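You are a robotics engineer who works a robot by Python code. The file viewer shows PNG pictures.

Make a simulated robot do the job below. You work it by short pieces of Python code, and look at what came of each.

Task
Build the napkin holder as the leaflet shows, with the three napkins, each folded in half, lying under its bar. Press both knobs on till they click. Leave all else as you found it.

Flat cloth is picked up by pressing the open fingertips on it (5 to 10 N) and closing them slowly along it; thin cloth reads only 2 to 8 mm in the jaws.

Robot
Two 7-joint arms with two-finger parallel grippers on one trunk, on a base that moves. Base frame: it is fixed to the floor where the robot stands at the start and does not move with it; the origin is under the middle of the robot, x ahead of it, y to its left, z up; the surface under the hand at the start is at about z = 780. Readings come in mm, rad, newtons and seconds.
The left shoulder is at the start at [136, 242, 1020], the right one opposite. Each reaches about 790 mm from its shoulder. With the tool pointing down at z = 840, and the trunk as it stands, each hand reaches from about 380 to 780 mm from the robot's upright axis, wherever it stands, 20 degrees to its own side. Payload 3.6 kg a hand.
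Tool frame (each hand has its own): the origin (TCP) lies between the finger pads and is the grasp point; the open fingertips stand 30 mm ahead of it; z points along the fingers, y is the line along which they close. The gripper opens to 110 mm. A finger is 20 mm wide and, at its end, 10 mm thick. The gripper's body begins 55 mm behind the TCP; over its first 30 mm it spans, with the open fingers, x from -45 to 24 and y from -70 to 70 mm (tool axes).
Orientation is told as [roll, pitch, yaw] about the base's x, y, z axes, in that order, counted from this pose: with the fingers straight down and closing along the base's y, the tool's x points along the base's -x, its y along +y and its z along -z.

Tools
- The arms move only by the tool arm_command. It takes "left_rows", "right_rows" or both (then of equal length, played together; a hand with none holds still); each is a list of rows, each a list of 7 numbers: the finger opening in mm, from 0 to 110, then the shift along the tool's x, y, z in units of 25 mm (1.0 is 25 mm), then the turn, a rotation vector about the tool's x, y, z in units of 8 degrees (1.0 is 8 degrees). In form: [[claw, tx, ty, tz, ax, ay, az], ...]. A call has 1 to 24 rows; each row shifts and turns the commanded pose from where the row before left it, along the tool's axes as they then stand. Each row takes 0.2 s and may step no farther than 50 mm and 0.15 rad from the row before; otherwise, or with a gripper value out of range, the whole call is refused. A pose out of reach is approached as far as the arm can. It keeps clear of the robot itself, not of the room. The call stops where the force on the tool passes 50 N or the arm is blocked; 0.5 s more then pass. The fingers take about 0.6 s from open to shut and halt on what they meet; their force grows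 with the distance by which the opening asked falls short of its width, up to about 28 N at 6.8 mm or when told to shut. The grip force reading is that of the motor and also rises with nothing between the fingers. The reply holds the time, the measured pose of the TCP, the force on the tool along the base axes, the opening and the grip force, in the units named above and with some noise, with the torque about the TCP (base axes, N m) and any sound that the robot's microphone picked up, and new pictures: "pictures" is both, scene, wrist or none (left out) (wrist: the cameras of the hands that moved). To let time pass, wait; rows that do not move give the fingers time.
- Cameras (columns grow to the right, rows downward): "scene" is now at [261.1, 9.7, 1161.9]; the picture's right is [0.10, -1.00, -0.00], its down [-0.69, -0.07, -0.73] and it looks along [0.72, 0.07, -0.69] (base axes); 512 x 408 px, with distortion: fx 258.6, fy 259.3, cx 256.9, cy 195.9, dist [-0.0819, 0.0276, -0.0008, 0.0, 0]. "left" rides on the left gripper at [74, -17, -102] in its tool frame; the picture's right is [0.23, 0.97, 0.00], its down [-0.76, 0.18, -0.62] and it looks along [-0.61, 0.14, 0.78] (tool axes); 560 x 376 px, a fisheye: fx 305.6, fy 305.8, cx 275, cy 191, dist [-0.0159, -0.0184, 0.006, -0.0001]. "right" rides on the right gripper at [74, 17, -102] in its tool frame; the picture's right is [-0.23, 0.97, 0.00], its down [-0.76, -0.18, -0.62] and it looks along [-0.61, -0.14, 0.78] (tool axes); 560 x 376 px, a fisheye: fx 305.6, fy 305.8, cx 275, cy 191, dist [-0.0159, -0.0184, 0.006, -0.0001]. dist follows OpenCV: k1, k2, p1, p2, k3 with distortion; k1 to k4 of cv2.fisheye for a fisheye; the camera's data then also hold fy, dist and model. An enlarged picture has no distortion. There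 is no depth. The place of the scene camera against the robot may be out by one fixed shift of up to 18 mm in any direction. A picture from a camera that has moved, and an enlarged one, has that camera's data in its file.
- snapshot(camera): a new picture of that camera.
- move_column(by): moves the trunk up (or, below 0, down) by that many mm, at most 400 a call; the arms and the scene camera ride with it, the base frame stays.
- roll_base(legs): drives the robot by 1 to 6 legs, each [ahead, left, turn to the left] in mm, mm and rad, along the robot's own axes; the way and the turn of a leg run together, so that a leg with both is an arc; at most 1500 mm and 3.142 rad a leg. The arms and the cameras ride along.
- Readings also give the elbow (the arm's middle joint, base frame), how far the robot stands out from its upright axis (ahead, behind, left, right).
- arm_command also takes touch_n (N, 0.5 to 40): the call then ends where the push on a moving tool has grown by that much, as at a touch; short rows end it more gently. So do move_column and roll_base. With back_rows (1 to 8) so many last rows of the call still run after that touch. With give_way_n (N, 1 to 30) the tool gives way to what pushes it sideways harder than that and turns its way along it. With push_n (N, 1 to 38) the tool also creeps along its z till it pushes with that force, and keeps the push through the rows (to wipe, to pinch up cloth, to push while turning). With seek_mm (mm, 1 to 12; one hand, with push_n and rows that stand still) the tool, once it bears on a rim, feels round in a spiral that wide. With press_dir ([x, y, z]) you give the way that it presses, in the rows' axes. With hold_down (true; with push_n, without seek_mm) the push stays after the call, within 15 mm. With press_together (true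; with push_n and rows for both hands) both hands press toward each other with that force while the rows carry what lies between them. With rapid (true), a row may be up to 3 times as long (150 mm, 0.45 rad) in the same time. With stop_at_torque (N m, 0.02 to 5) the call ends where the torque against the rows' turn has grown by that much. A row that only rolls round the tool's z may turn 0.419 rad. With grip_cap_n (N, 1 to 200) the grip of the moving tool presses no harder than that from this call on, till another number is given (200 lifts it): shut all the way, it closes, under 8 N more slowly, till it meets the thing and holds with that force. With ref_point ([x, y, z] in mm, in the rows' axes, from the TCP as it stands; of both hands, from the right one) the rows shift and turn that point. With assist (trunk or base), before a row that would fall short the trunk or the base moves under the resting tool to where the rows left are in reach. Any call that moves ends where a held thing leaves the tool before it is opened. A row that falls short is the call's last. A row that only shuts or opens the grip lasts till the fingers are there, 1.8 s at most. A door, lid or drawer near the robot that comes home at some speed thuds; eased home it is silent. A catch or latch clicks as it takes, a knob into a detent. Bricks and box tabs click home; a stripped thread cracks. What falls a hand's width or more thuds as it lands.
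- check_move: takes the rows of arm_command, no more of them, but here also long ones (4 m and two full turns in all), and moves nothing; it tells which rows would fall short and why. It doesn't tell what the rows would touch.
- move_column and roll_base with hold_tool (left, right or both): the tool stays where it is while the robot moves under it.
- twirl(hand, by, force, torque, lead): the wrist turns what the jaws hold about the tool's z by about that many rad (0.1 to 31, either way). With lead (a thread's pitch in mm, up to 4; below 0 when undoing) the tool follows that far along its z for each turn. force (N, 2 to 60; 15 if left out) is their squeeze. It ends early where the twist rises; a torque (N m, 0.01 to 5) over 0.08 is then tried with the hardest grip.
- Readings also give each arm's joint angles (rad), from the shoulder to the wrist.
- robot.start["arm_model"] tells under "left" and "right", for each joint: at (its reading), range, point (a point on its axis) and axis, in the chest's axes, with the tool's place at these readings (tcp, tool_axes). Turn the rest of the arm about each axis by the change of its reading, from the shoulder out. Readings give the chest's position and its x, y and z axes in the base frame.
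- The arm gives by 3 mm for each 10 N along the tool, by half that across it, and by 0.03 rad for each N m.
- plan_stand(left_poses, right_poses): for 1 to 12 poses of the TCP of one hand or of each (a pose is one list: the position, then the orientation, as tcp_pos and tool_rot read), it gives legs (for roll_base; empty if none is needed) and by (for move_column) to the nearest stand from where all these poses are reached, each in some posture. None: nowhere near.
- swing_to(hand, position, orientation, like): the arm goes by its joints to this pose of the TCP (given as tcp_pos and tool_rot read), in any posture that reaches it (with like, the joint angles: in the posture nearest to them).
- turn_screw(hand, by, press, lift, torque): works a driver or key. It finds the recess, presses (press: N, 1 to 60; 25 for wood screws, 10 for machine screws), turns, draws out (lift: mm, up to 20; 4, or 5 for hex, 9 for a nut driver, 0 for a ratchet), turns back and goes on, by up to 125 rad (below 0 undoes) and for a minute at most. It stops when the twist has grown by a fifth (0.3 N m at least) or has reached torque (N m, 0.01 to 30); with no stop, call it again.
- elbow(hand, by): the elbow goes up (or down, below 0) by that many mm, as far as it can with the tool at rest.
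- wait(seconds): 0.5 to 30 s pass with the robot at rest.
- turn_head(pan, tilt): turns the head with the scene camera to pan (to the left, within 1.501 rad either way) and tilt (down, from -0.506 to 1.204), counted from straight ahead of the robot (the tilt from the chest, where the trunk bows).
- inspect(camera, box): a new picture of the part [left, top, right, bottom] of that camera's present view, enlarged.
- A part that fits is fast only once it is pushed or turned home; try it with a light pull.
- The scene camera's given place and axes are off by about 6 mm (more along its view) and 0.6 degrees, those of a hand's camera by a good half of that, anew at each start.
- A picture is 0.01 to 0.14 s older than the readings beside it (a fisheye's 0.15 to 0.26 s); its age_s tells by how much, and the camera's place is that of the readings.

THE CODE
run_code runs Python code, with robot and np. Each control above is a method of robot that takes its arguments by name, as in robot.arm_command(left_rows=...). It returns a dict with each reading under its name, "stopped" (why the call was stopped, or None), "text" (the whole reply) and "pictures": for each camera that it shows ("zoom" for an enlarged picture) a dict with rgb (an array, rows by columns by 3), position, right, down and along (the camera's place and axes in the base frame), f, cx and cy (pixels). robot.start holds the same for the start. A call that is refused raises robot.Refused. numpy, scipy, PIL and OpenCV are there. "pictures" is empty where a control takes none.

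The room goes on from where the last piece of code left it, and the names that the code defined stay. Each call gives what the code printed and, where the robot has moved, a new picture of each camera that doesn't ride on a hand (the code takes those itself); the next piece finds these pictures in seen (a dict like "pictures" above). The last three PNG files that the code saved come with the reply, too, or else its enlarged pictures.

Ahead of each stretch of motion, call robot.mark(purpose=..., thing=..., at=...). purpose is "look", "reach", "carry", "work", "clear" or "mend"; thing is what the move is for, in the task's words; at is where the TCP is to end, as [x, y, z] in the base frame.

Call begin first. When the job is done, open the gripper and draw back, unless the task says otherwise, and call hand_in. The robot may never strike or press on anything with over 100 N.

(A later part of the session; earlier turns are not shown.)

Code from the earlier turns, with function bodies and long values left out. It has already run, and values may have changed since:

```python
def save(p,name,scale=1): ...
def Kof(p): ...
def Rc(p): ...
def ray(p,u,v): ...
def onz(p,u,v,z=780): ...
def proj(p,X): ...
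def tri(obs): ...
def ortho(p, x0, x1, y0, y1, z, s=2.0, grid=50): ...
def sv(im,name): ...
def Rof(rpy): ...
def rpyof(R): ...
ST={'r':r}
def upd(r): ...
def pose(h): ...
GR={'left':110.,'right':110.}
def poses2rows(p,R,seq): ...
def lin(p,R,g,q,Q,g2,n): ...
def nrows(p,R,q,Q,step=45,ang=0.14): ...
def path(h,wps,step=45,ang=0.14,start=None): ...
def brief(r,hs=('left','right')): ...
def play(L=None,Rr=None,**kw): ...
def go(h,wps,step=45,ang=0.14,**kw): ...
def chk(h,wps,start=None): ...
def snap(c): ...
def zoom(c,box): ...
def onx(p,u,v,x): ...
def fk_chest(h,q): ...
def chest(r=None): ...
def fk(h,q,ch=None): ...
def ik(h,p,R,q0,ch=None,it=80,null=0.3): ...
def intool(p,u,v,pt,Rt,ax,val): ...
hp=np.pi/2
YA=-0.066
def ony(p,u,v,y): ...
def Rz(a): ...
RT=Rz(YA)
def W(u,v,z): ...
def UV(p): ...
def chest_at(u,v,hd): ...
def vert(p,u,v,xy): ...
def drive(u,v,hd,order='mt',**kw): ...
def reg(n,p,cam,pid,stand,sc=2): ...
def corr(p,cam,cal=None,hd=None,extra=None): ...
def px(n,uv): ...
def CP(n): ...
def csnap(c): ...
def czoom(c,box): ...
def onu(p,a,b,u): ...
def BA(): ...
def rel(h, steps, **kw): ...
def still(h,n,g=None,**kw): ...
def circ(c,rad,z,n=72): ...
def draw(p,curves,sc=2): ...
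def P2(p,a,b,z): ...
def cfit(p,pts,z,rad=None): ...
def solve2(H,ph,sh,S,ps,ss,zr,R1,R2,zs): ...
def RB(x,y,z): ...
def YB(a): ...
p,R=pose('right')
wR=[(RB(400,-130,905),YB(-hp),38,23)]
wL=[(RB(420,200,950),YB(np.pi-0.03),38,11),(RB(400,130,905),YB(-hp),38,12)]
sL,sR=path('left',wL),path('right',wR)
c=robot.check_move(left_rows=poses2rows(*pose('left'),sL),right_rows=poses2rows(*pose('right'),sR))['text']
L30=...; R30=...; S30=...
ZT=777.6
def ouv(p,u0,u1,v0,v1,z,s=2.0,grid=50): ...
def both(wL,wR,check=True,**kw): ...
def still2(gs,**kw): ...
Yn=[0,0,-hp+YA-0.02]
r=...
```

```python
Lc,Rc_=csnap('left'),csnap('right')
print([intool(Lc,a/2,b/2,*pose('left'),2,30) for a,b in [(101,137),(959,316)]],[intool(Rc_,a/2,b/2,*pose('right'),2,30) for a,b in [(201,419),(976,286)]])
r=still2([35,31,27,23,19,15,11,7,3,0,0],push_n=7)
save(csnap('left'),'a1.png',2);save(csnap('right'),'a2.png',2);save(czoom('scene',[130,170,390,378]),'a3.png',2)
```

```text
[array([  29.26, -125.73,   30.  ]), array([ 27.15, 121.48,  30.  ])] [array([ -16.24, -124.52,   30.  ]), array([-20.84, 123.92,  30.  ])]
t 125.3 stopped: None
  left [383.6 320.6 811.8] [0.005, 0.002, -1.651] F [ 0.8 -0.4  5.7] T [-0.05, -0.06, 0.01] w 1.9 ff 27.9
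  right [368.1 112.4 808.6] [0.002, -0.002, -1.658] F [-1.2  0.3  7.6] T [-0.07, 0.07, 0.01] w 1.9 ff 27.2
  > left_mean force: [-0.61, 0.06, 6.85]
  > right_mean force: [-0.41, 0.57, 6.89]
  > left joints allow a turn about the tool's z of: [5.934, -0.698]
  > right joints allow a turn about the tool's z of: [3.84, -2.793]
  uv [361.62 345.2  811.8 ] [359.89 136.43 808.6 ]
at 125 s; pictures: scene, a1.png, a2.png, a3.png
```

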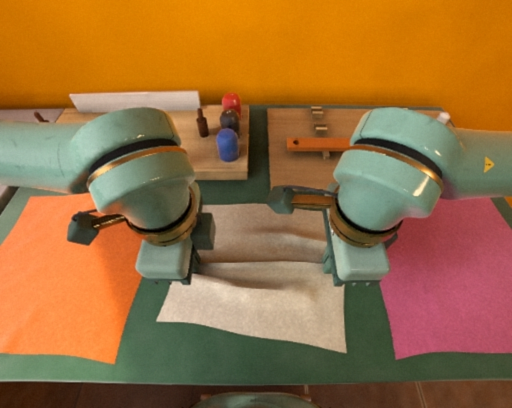

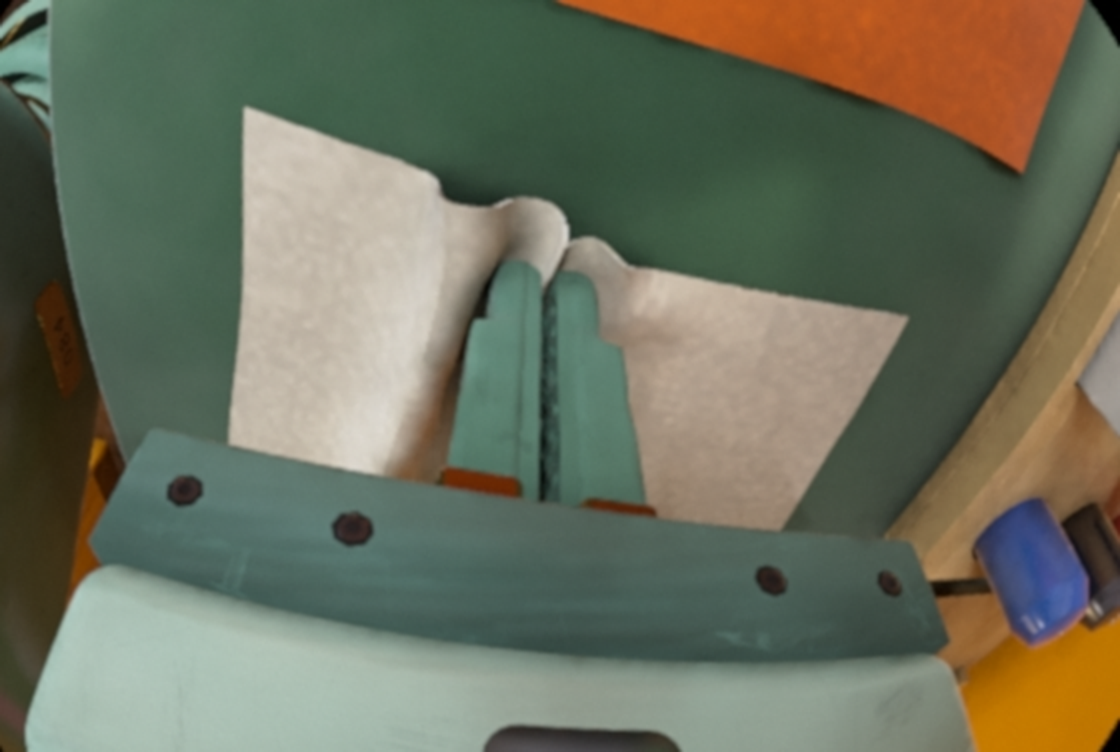

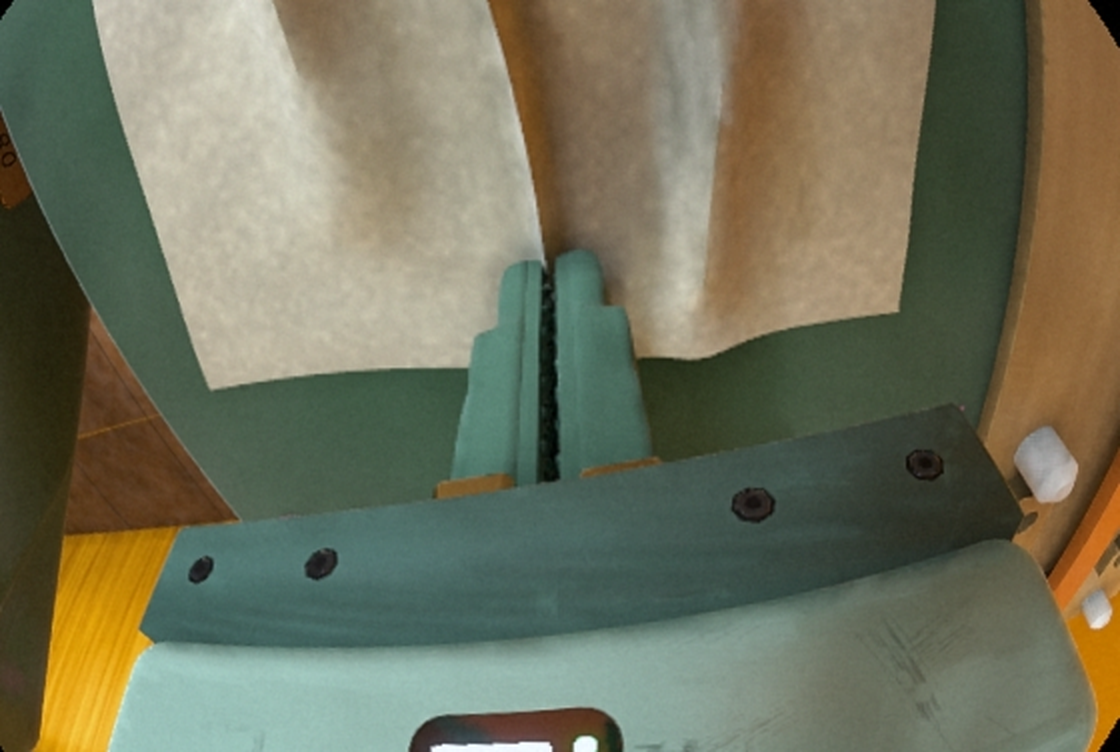

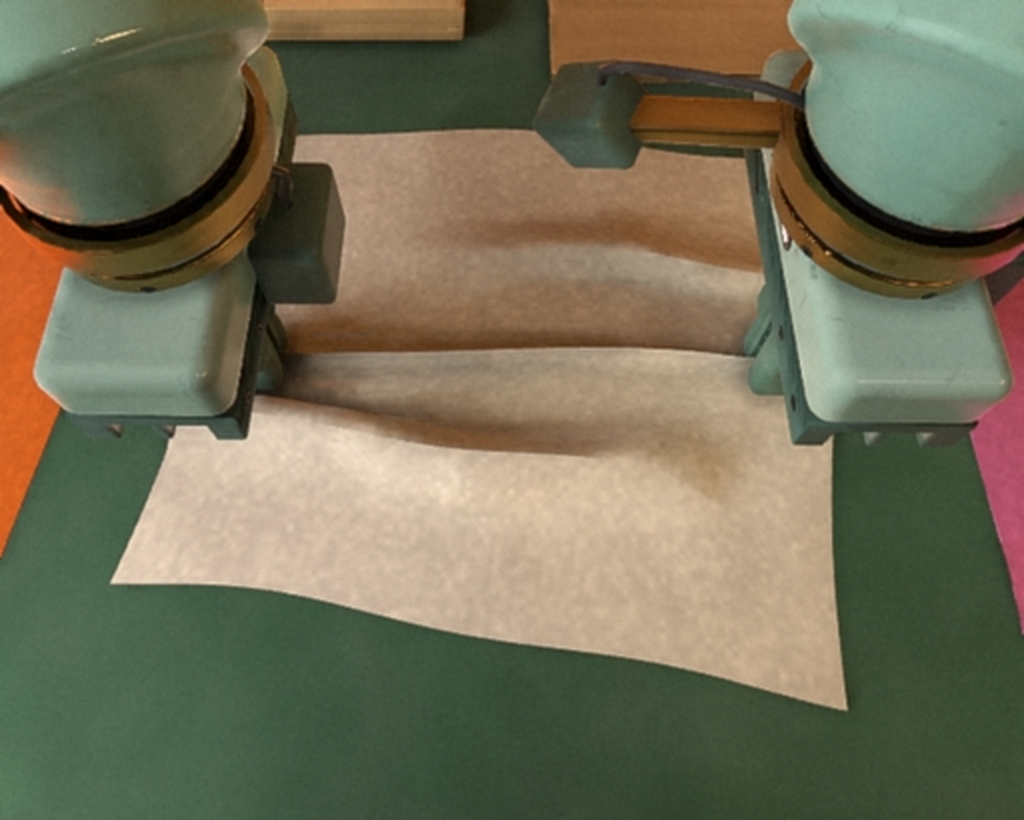

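```python
save(czoom('left',[190,70,350,200]),'a3.png',1)
robot.mark(purpose='carry',thing='white napkin',at=W(362,346,945).tolist())
pl,Rl=pose('left');pr,Rr_=pose('right')
r=both([(pl+[0,0,30],Rl,0,3),(pl+[0,0,142],Rl,0,5)],[(pr+[0,0,30],Rr_,0,3),(pr+[0,0,142],Rr_,0,5)])
save(csnap('left'),'a1.png',2);save(csnap('right'),'a2.png',2)
```

```text
t 127.4 stopped: None
  left [383.5 321.1 952. ] [0.0, -0.005, -1.658] F [-0.5 -2.7 -0.5] T [-0.19, -0.02, -0.01] w 1.9 ff 28.5
  right [367.7 112.5 948.3] [0.002, 0.005, -1.66] F [ 0.3  3.4 -0.1] T [0.11, 0.01, 0.0] w 1.9 ff 28.3
  > left joints allow a turn about the tool's z of: [5.585, -0.698]
  > right joints allow a turn about the tool's z of: [4.014, -2.443]
  uv [361.49 345.69 952.  ] [359.48 136.51 948.3 ]
at 128 s; pictures: scene, a3.png, a1.png, a2.png
```

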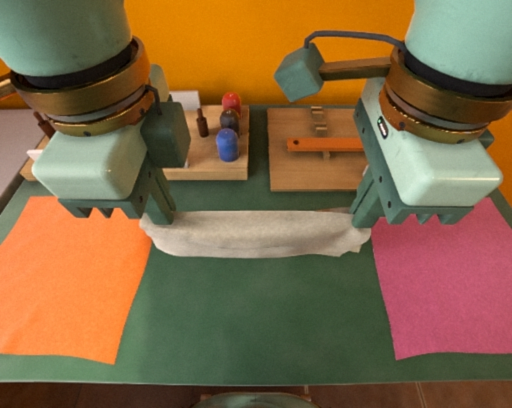

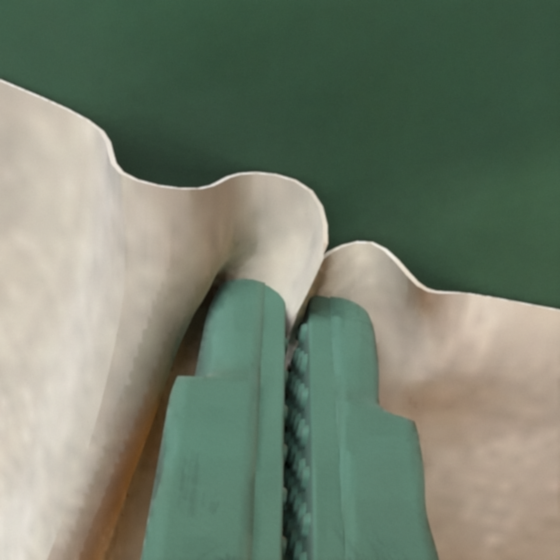

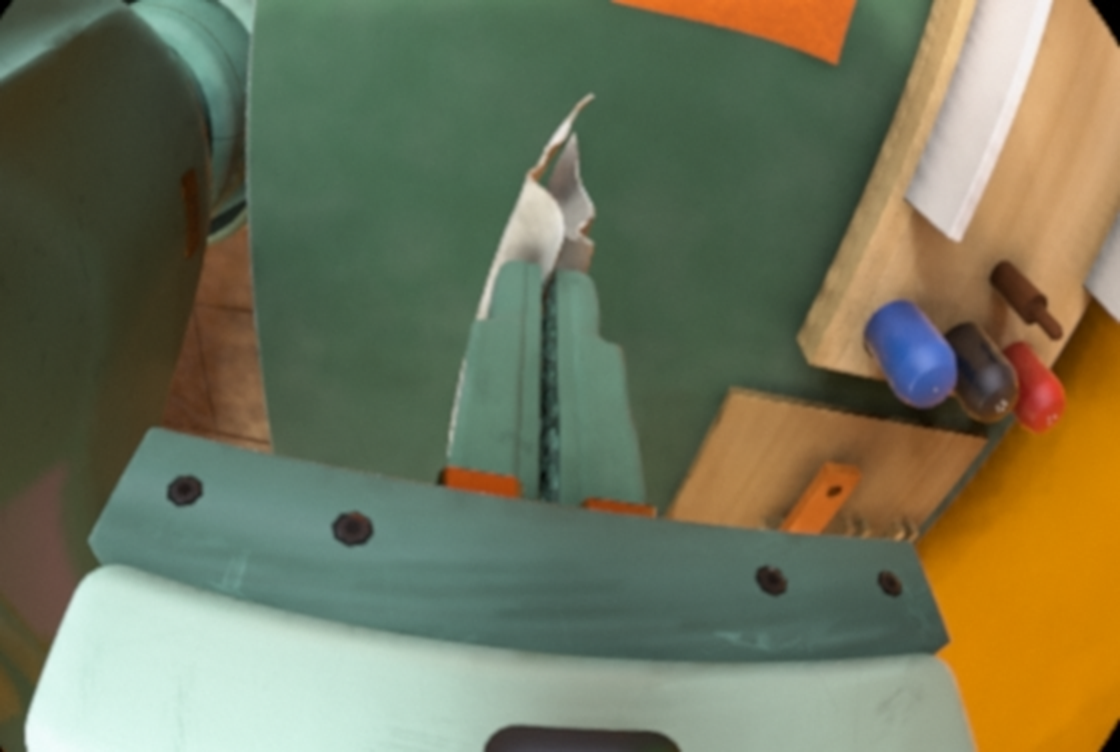

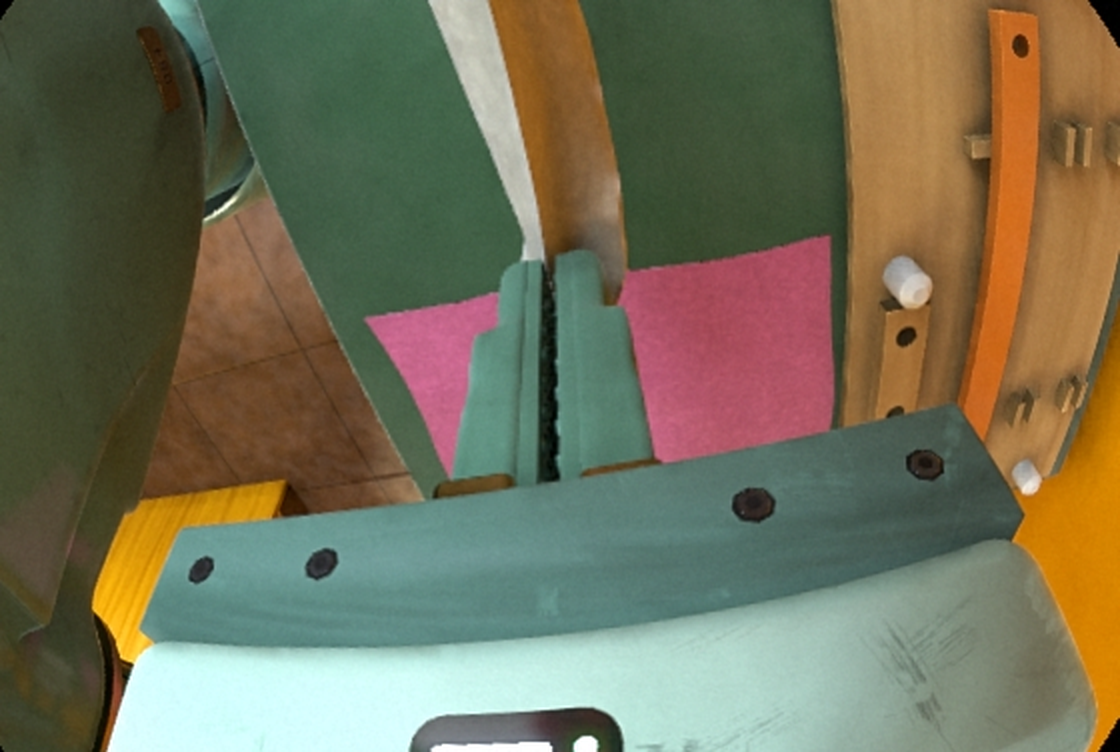

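```python
Z31=czoom('scene',[130,180,260,284]);save(Z31,'a1.png',2)
Z31b=czoom('scene',[255,180,385,284]);save(Z31b,'a2.png',2)
Z31l=czoom('left',[220,30,340,170]);save(Z31l,'a3.png',2)
```

```text
at 130 s; pictures: a1.png, a2.png, a3.png
```

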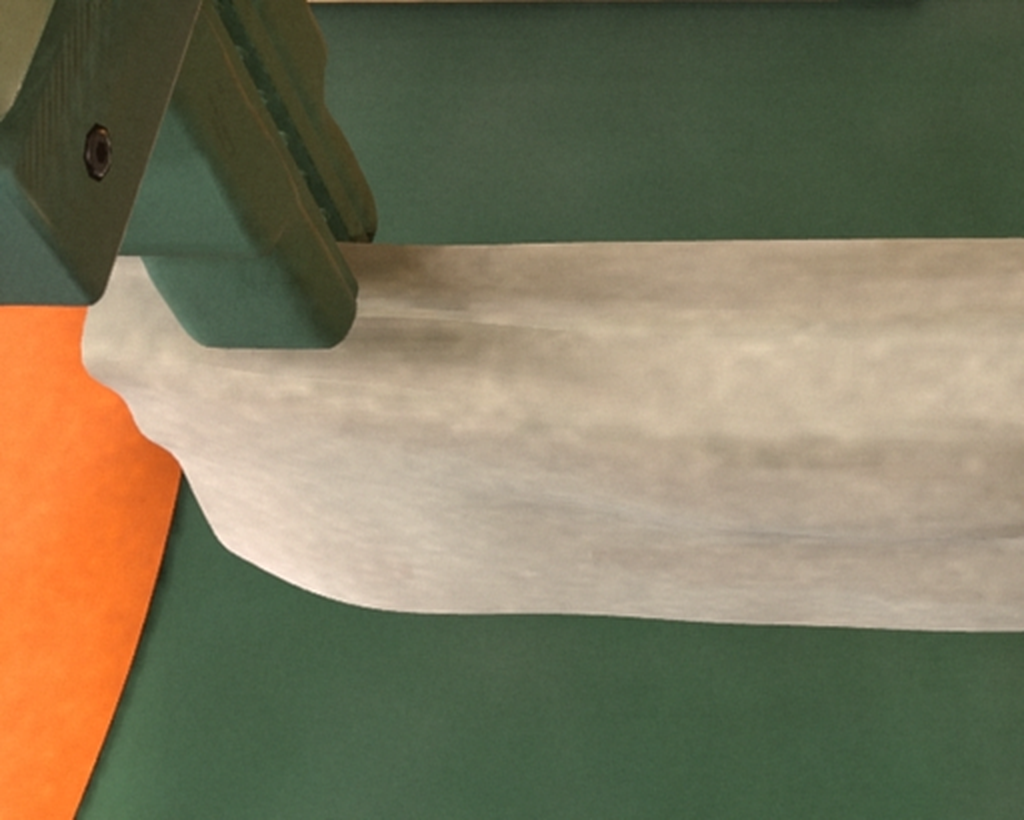

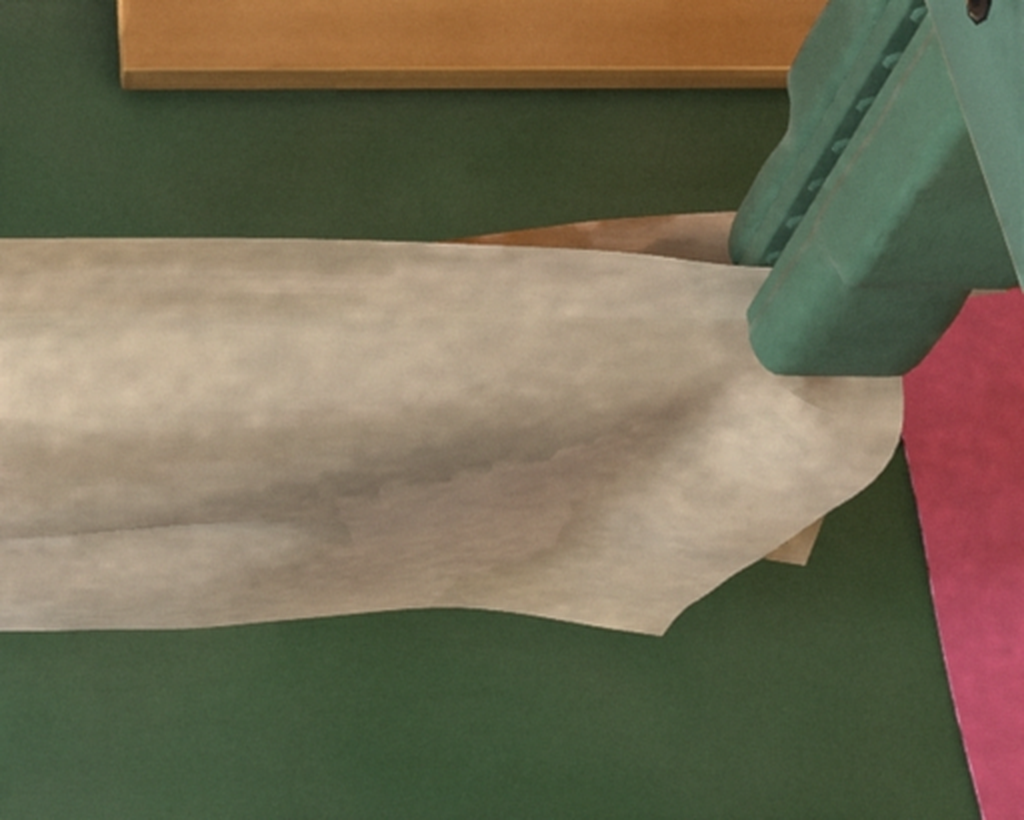

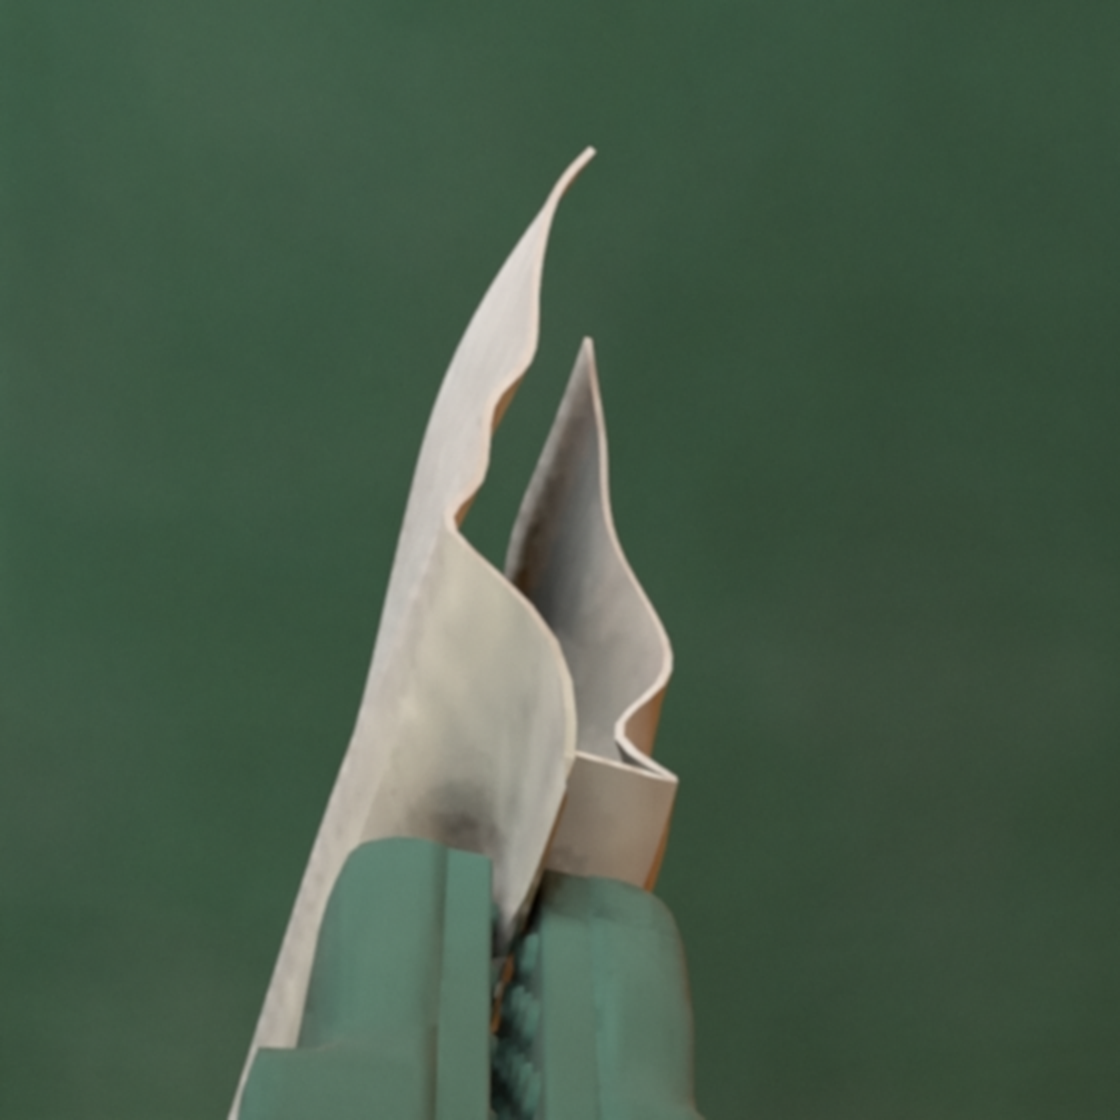

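```python
pl0=(np.array([384.,320.9,811.8]),Rof([0,0,-1.656]));pr0=(np.array([368.3,112.,808.5]),Rof([-0.002,-0.003,-1.653]))
print([intool(Lc,a/2,b/2,*pl0,2,30) for a,b in [(245,106),(908,316)]],[intool(Rc_,a/2,b/2,*pr0,2,30) for a,b in [(211,390),(899,311)]])
for a,b in [(592,150),(588,340)]:
    print([intool(Z31l,a/2,b/2,*pose('left'),2,z) for z in (110,130,150)])
for a,b in [(662,635),(806,565)]:
    print([UV(P2(Z31b,a,b,z)) for z in (790,810,830)])
print([UV(P2(Z31,700,622,z)) for z in (790,810,830)])
```

```text
[array([ 39.09, -79.71,  30.  ]), array([ 21.68, 102.2 ,  30.  ])] [array([  -6.2 , -112.77,   30.  ]), array([-24.95,  95.53,  30.  ])]
[array([ 39.64,  -0.84, 110.  ]), array([ 36.09,   0.64, 130.  ]), array([ 32.55,   2.12, 150.  ])]
[array([ 23.86,   2.72, 110.  ]), array([ 18.82,   4.54, 130.  ]), array([ 13.77,   6.36, 150.  ])]
[array([357.27, 126.55, 790.  ]), array([349.47, 133.42, 810.  ]), array([341.67, 140.3 , 830.  ])]
[array([370.84,  96.28, 790.  ]), array([362.28, 104.85, 810.  ]), array([353.71, 113.43, 830.  ])]
[array([361.78, 303.54, 790.  ]), array([353.72, 300.44, 810.  ]), array([345.67, 297.35, 830.  ])]
at 130 s; pictures: none, as the robot has not moved
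```

```python
pl,Rl=pose('left');pr,Rr_=pose('right')
r=both([(pl+W(0,-1.5,0),Rl,0,1)],[(pr+W(0,1.5,0),Rr_,0,1)],check=False)
robot.mark(purpose='carry',thing='white napkin',at=W(680,600,838).tolist())
r=drive(-6,505,0)
print(UV(pose('left')[0]),UV(pose('right')[0]))
S32=csnap('scene');L32=csnap('left');R32=csnap('right');save(S32,'a1.png',2);save(L32,'a2.png',2);save(R32,'a3.png',2)
```

```text
t 130.0 stopped: None
  left [383.9 319.3 951.8] [0.0, -0.003, -1.658] F [-0.2 -0.9 -0.3] T [-0.07, 0.0, -0.01] w 1.9 ff 27.7
  right [368.4 112.9 948.1] [0.0, 0.002, -1.662] F [ 0.1  1.2 -0.1] T [0.03, 0.0, -0.01] w 1.9 ff 27.4
  > left joints allow a turn about the tool's z of: [5.585, -0.698]
  > right joints allow a turn about the tool's z of: [4.014, -2.443]
  uv [362.01 343.92 951.8 ] [360.15 136.95 948.1 ]
t 132.2 stopped: None
  left [410.  569.8 950.7] [0.0, -0.004, -1.651] F [-0.4 -0.4 -0.3] T [-0.1, -0.03, -0.01] w 1.9 ff 28.0
  right [395.8 363.3 948. ] [0.002, 0.001, -1.653] F [ 0.1  1.3 -0.2] T [-0.01, 0.02, -0.01] w 1.9 ff 28.3
robot uv [ -6.62 505.06   0.  ] -0.009999999999999995
[371.53 595.6  950.7 ] [370.98 388.61 948.  ]
at 132 s; pictures: scene, a1.png, a2.png, a3.png
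```

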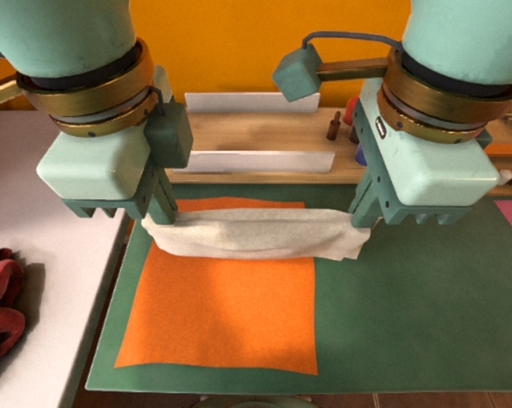

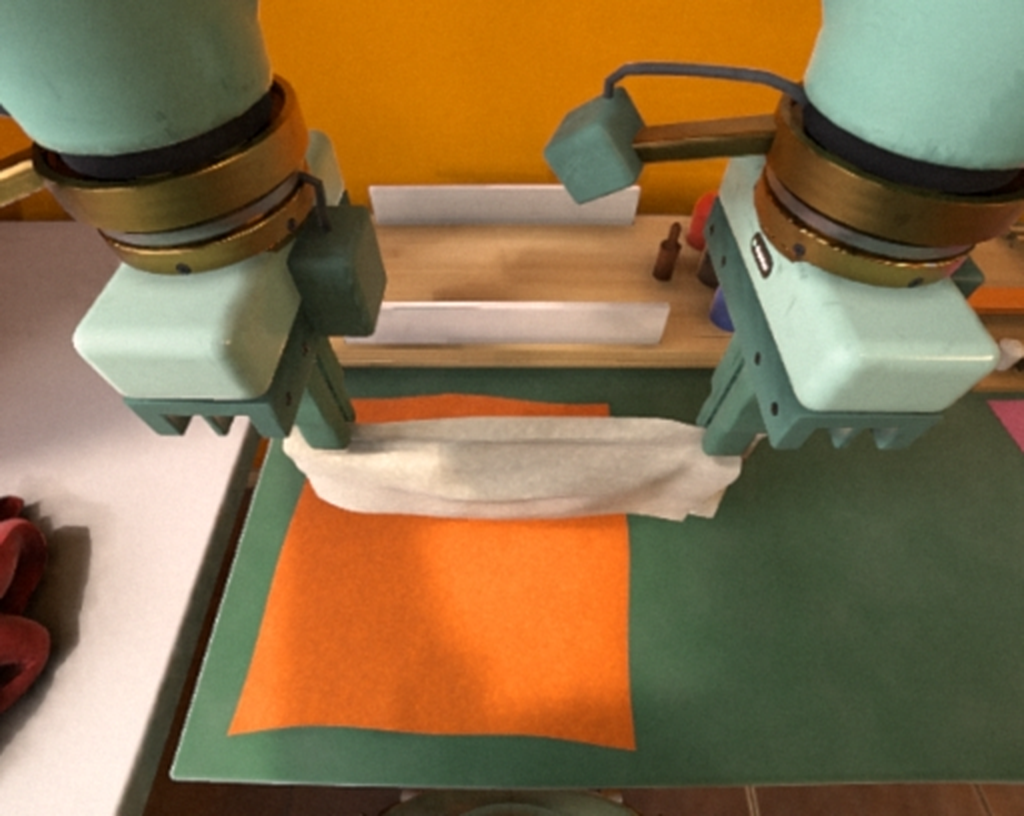

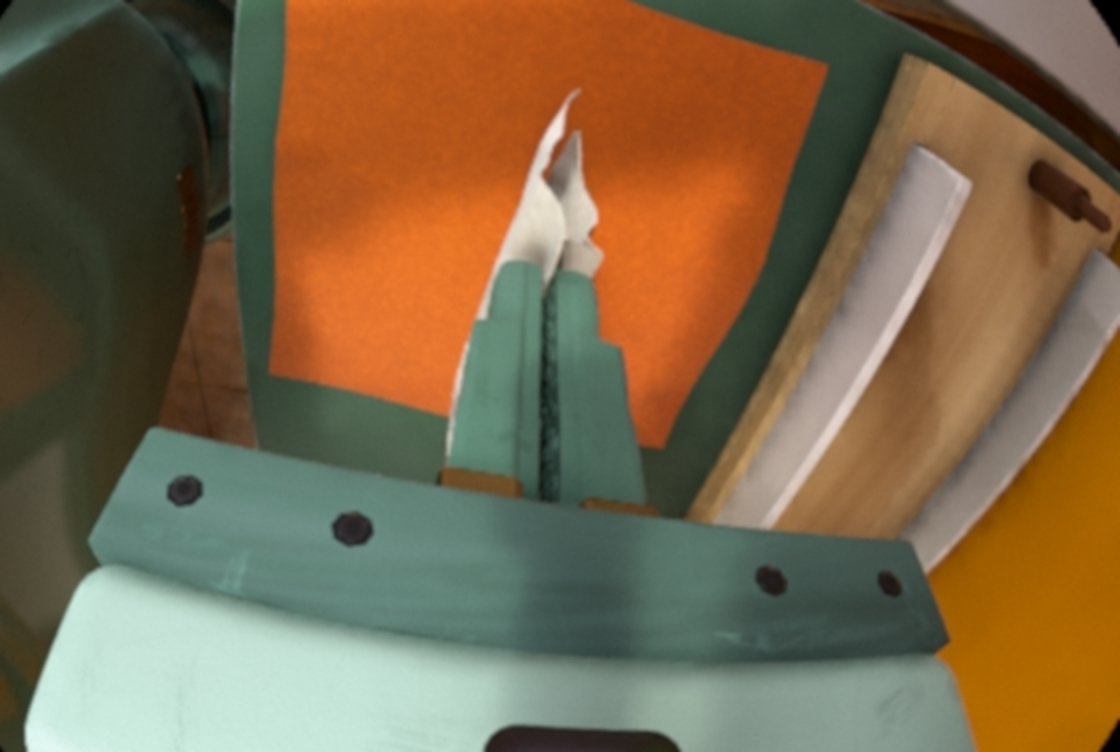

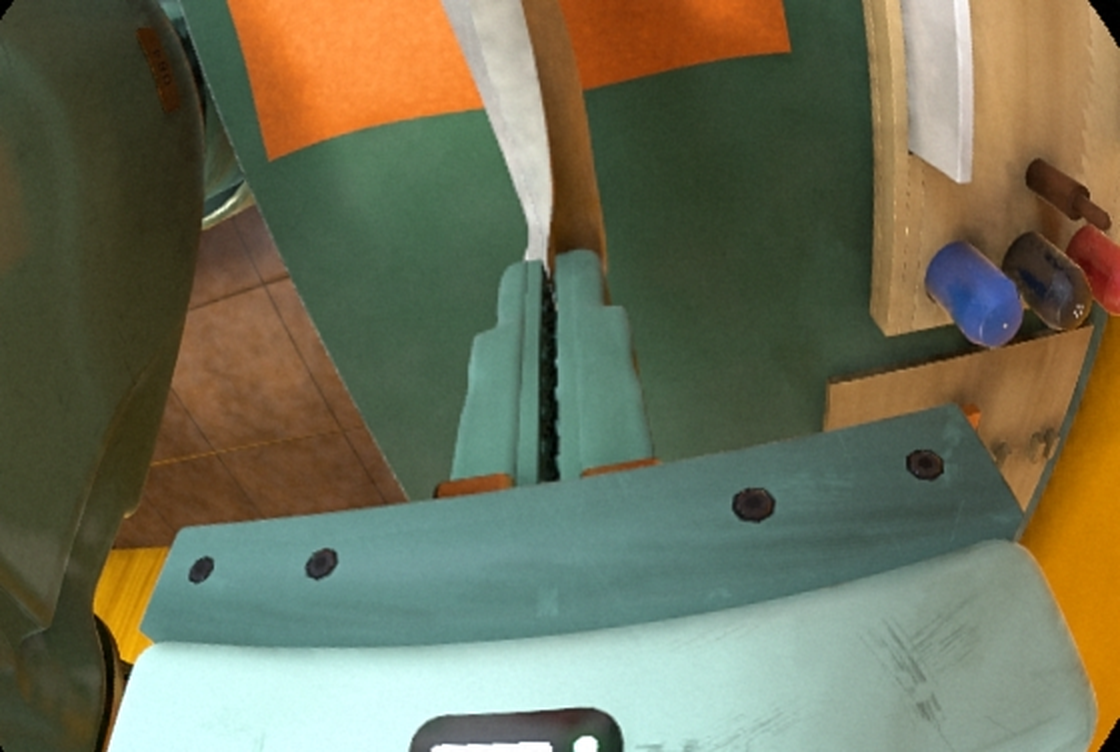

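```python
print('L: wall end',UV(P2(L32,918,143,801.3)),UV(P2(L32,970,182,843)),'post',UV(P2(L32,1105,222,862.5)),'(true 538,646 / 546,646,843 / 627.6,663)')
print('R: wall end',UV(P2(R32,909,151,801.3)),UV(P2(R32,971,180,843)),'post',UV(P2(R32,1105,220,862.5)),'(true 535.5,366 / 543.5,366,843 / 624.7,347.3)')
print('S',UV(P2(S32,659,343,801.3)),UV(P2(S32,632,225,801.3)),UV(P2(S32,377,224,801.3)))
Yl=[0,0,-hp+YA-0.01]
def laypath(vl,vr,dzl,uend=684,zend=836):
    pts=[(440,945,2),(500,925,2),(560,900,2),(610,882,2),(650,870,2),(672,858,2),(uend,zend+6,2),(uend,zend,1)]
    wL=[(W(u+1,vl,z+dzl),Yl,0,n) for u,z,n in pts]; wR=[(W(u-1,vr,z),Yl,0,n) for u,z,n in pts]
    return wL,wR
wL,wR=laypath(605,398,3)
print(robot.check_move(left_rows=poses2rows(*pose('left'),path('left',wL)),right_rows=poses2rows(*pose('right'),path('right',wR)))['text'])
```

```text
L: wall end [537.11 653.8  801.3 ] [541.34 651.89 843.  ] post [620.07 671.74 862.5 ] (true 538,646 / 546,646,843 / 627.6,663)
R: wall end [536.36 364.77 801.3 ] [544.9  365.46 843.  ] post [623.08 348.76 862.5 ] (true 535.5,366 / 543.5,366,843 / 624.7,347.3)
S [531.34 369.03 801.3 ] [701.56 368.85 801.3 ] [705.03 646.98 801.3 ]
every row is in reach
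at 132 s; pictures: scene
```

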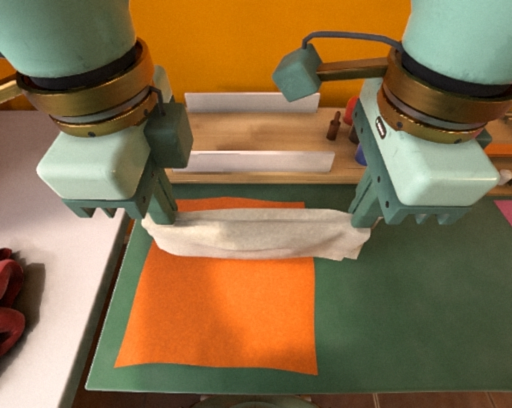

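```python
def laypath(vl,vr,dzl,uend=680,zend=837):
    pts=[(440,945,2),(500,925,2),(560,900,2),(610,880,2),(645,866,2),(667,854,2),(uend-1,zend+5,2),(uend,zend,1)]
    wL=[(W(u,vl,z+dzl),Yl,0,n) for u,z,n in pts]; wR=[(W(u,vr,z),Yl,0,n) for u,z,n in pts]
    return wL,wR
wL,wR=laypath(608.5,402,3)
r=both(wL,wR)
S33=csnap('scene');L33=csnap('left');R33=csnap('right');Z33=czoom('scene',[140,40,380,200]);save(Z33,'a1.png',2);save(L33,'a2.png',2);save(R33,'a3.png',2)
```

```text
t 135.9 stopped: None
  left [719.  562.7 840.4] [-0.002, -0.002, -1.649] F [-0.4  0.1  0.2] T [-0.06, -0.02, 0.01] w 1.9 ff 27.7
  right [704.7 356.  837.3] [-0.002, 0.003, -1.651] F [0.  0.5 0.9] T [-0.03, 0.01, -0.01] w 1.9 ff 27.9
  > left joints allow a turn about the tool's z of: [4.712, -1.571]
  > right joints allow a turn about the tool's z of: [4.712, -1.571]
  uv [680.32 608.89 840.4 ] [679.69 401.7  837.3 ]
at 136 s; pictures: scene, a1.png, a2.png, a3.png
```

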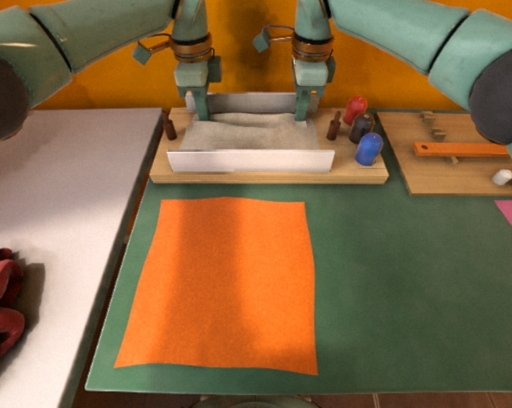

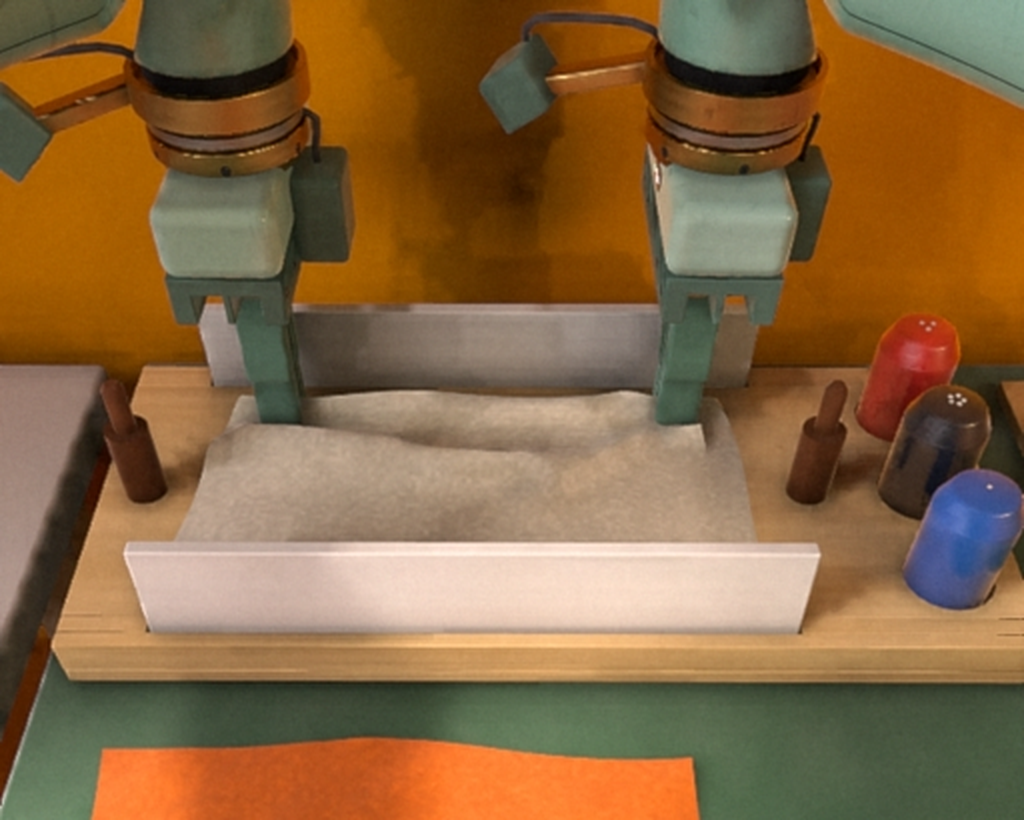

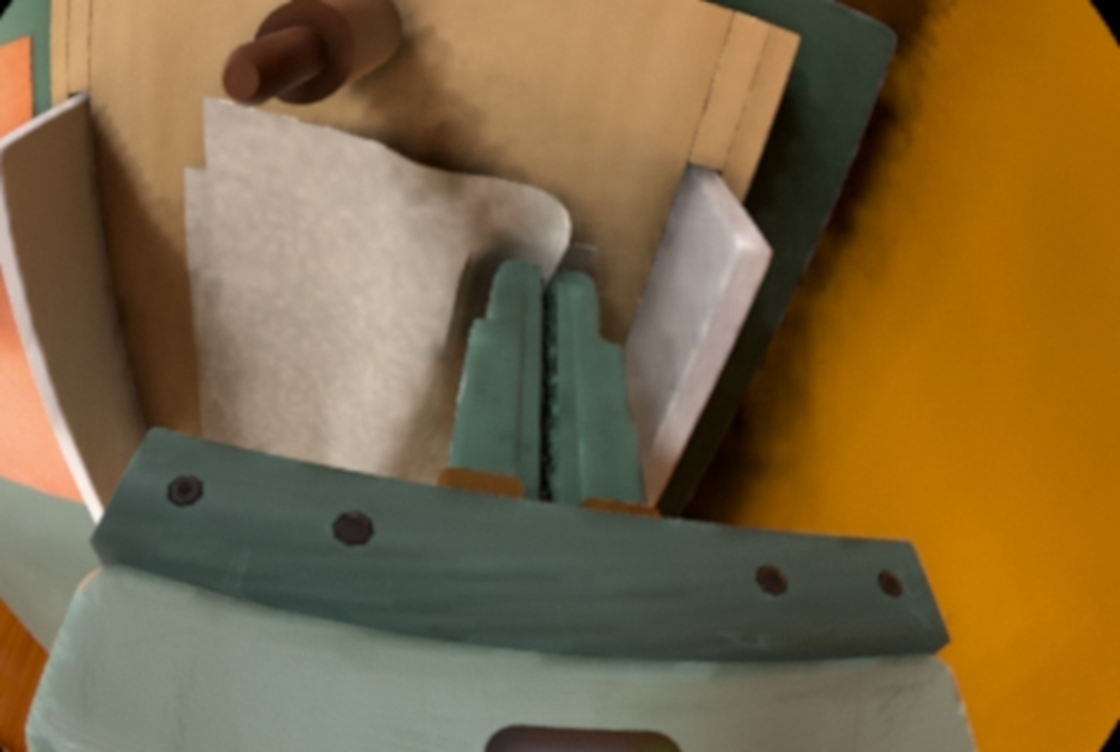

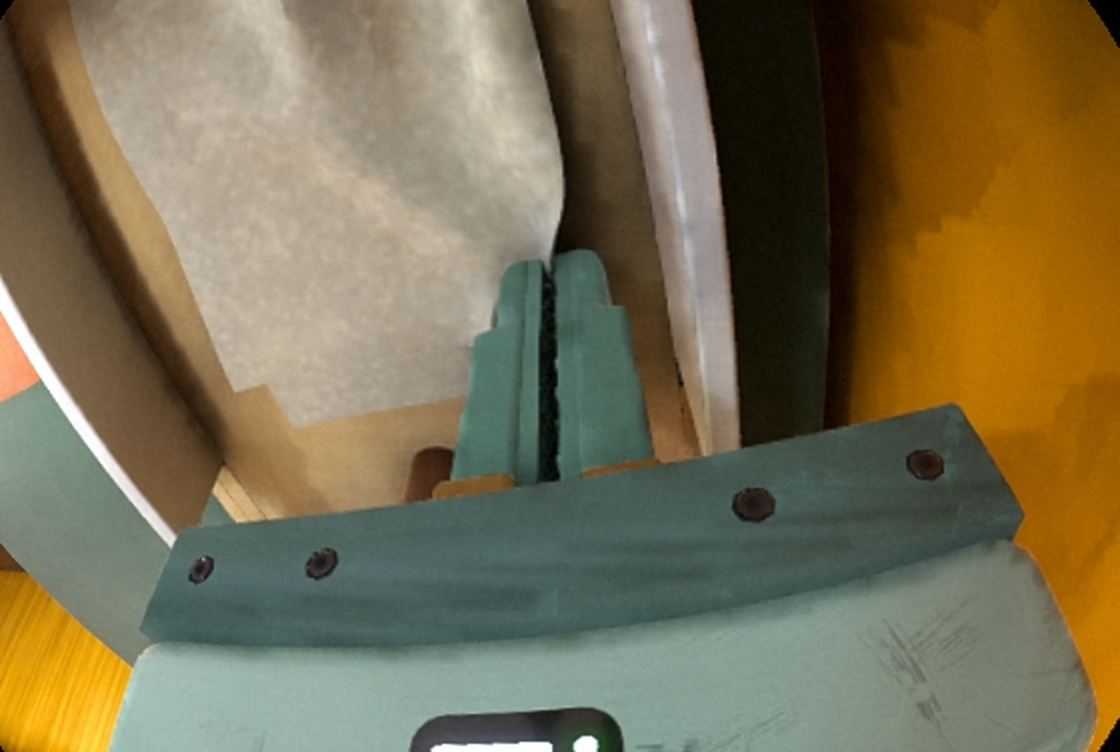

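```python
print('L',[UV(P2(L33,a,b,805)) for a,b in [(205,97),(185,168)]],'wall',UV(P2(L33,88,95,804)),UV(P2(L33,690,165,804)))
print('R',[UV(P2(R33,a,b,802)) for a,b in [(233,391),(297,428),(160,215),(70,10)]],'wall',UV(P2(R33,222,465,801.3)))
save(czoom('left',[80,30,320,200]),'a1.png',2);save(czoom('right',[90,100,300,240]),'a2.png',2)
```

```text
L [array([586.32, 649.26, 805.  ]), array([579.76, 629.5 , 805.  ])] wall [544.59 649.95 804.  ] [706.47 650.02 804.  ]
R [array([569.78, 391.54, 802.  ]), array([585.02, 371.87, 802.  ]), array([578.78, 453.96, 802.  ]), array([575.92, 523.65, 802.  ])] wall [542.82 361.28 801.3 ]
at 136 s; pictures: a1.png, a2.png
```

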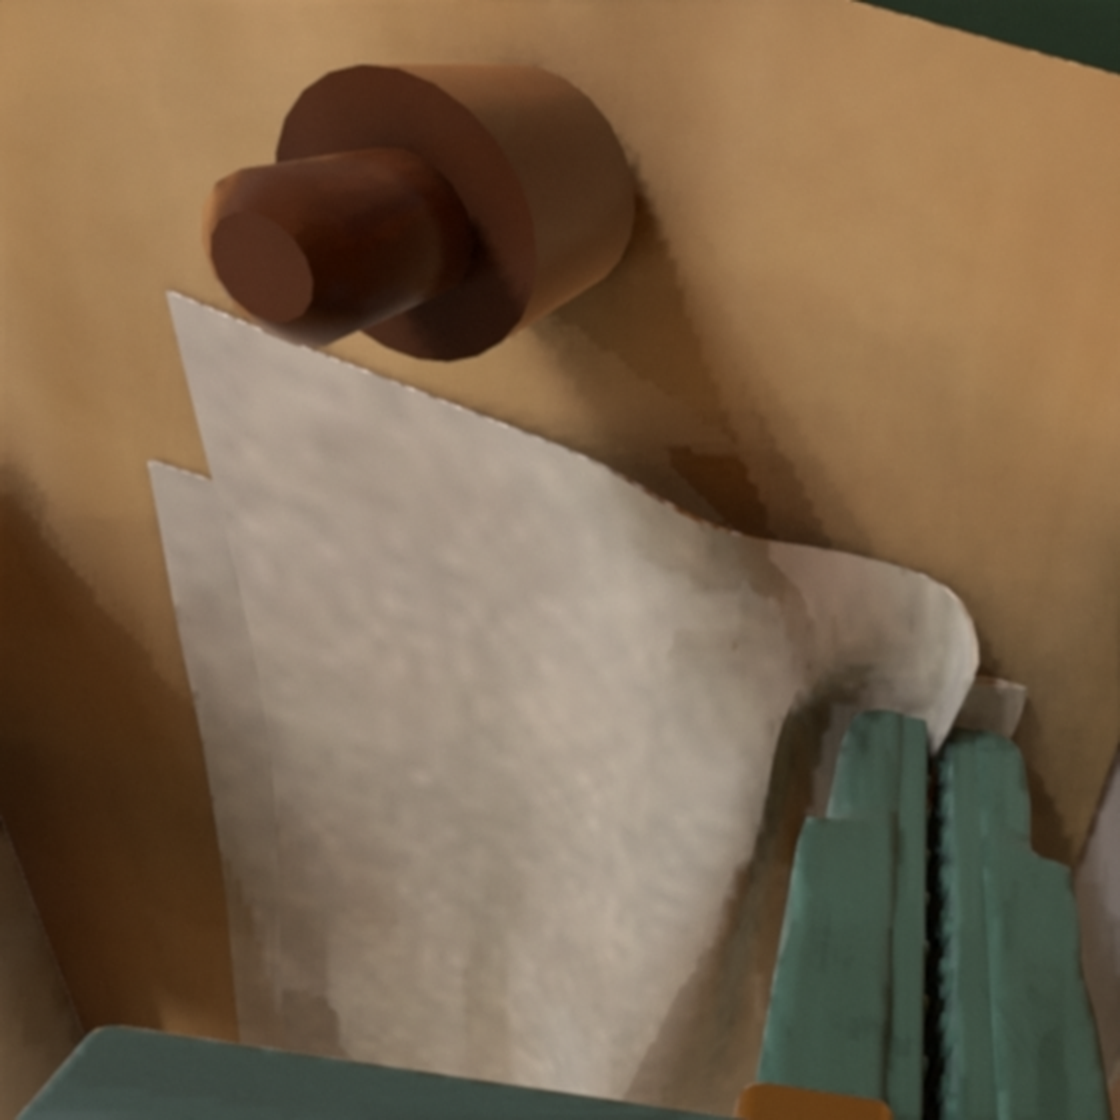

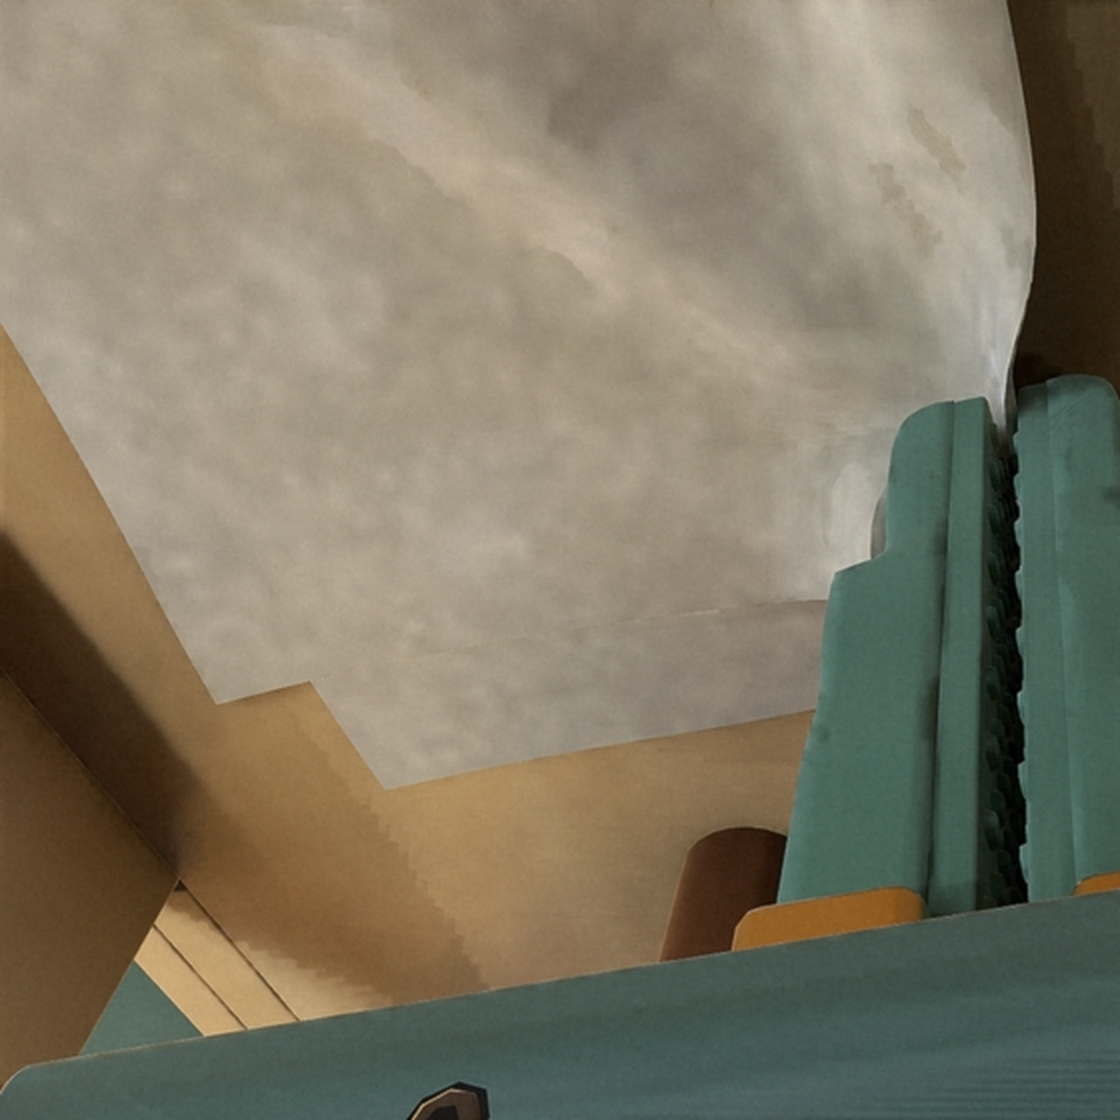

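```python
robot.mark(purpose='clear',thing='white napkin',at=W(660,608,890).tolist())
pl,Rl=pose('left');pr,Rr_=pose('right')
def clr(p,R): return [(p+W(-1,0,0),R,14,2),(p+W(-1,0,12),R,14,2),(p+W(-6,0,42),R,16,2),(p+W(-45,0,58),R,30,2)]
r=both(clr(pl,Rl),clr(pr,Rr_))
L34=csnap('left');R34=csnap('right');Z34=czoom('scene',[150,70,360,200]);save(Z34,'a1.png',2);save(L34,'a2.png',2);save(R34,'a3.png',2)
```

```text
t 138.6 stopped: None
  left [673.7 564.9 897.6] [-0.002, 0.0, -1.649] F [-0.2  0.5 -0.2] T [-0.07, -0.01, -0.01] w 30.2 ff 0.1
  right [659.6 358.4 894.2] [0.002, 0.005, -1.651] F [0. 0. 0.] T [0.0, 0.01, -0.02] w 30.2 ff 0.1
  > left joints allow a turn about the tool's z of: [4.887, -1.571]
  > right joints allow a turn about the tool's z of: [4.538, -1.745]
  uv [634.98 608.1  897.6 ] [634.53 401.12 894.2 ]
at 139 s; pictures: scene, a1.png, a2.png, a3.png
```

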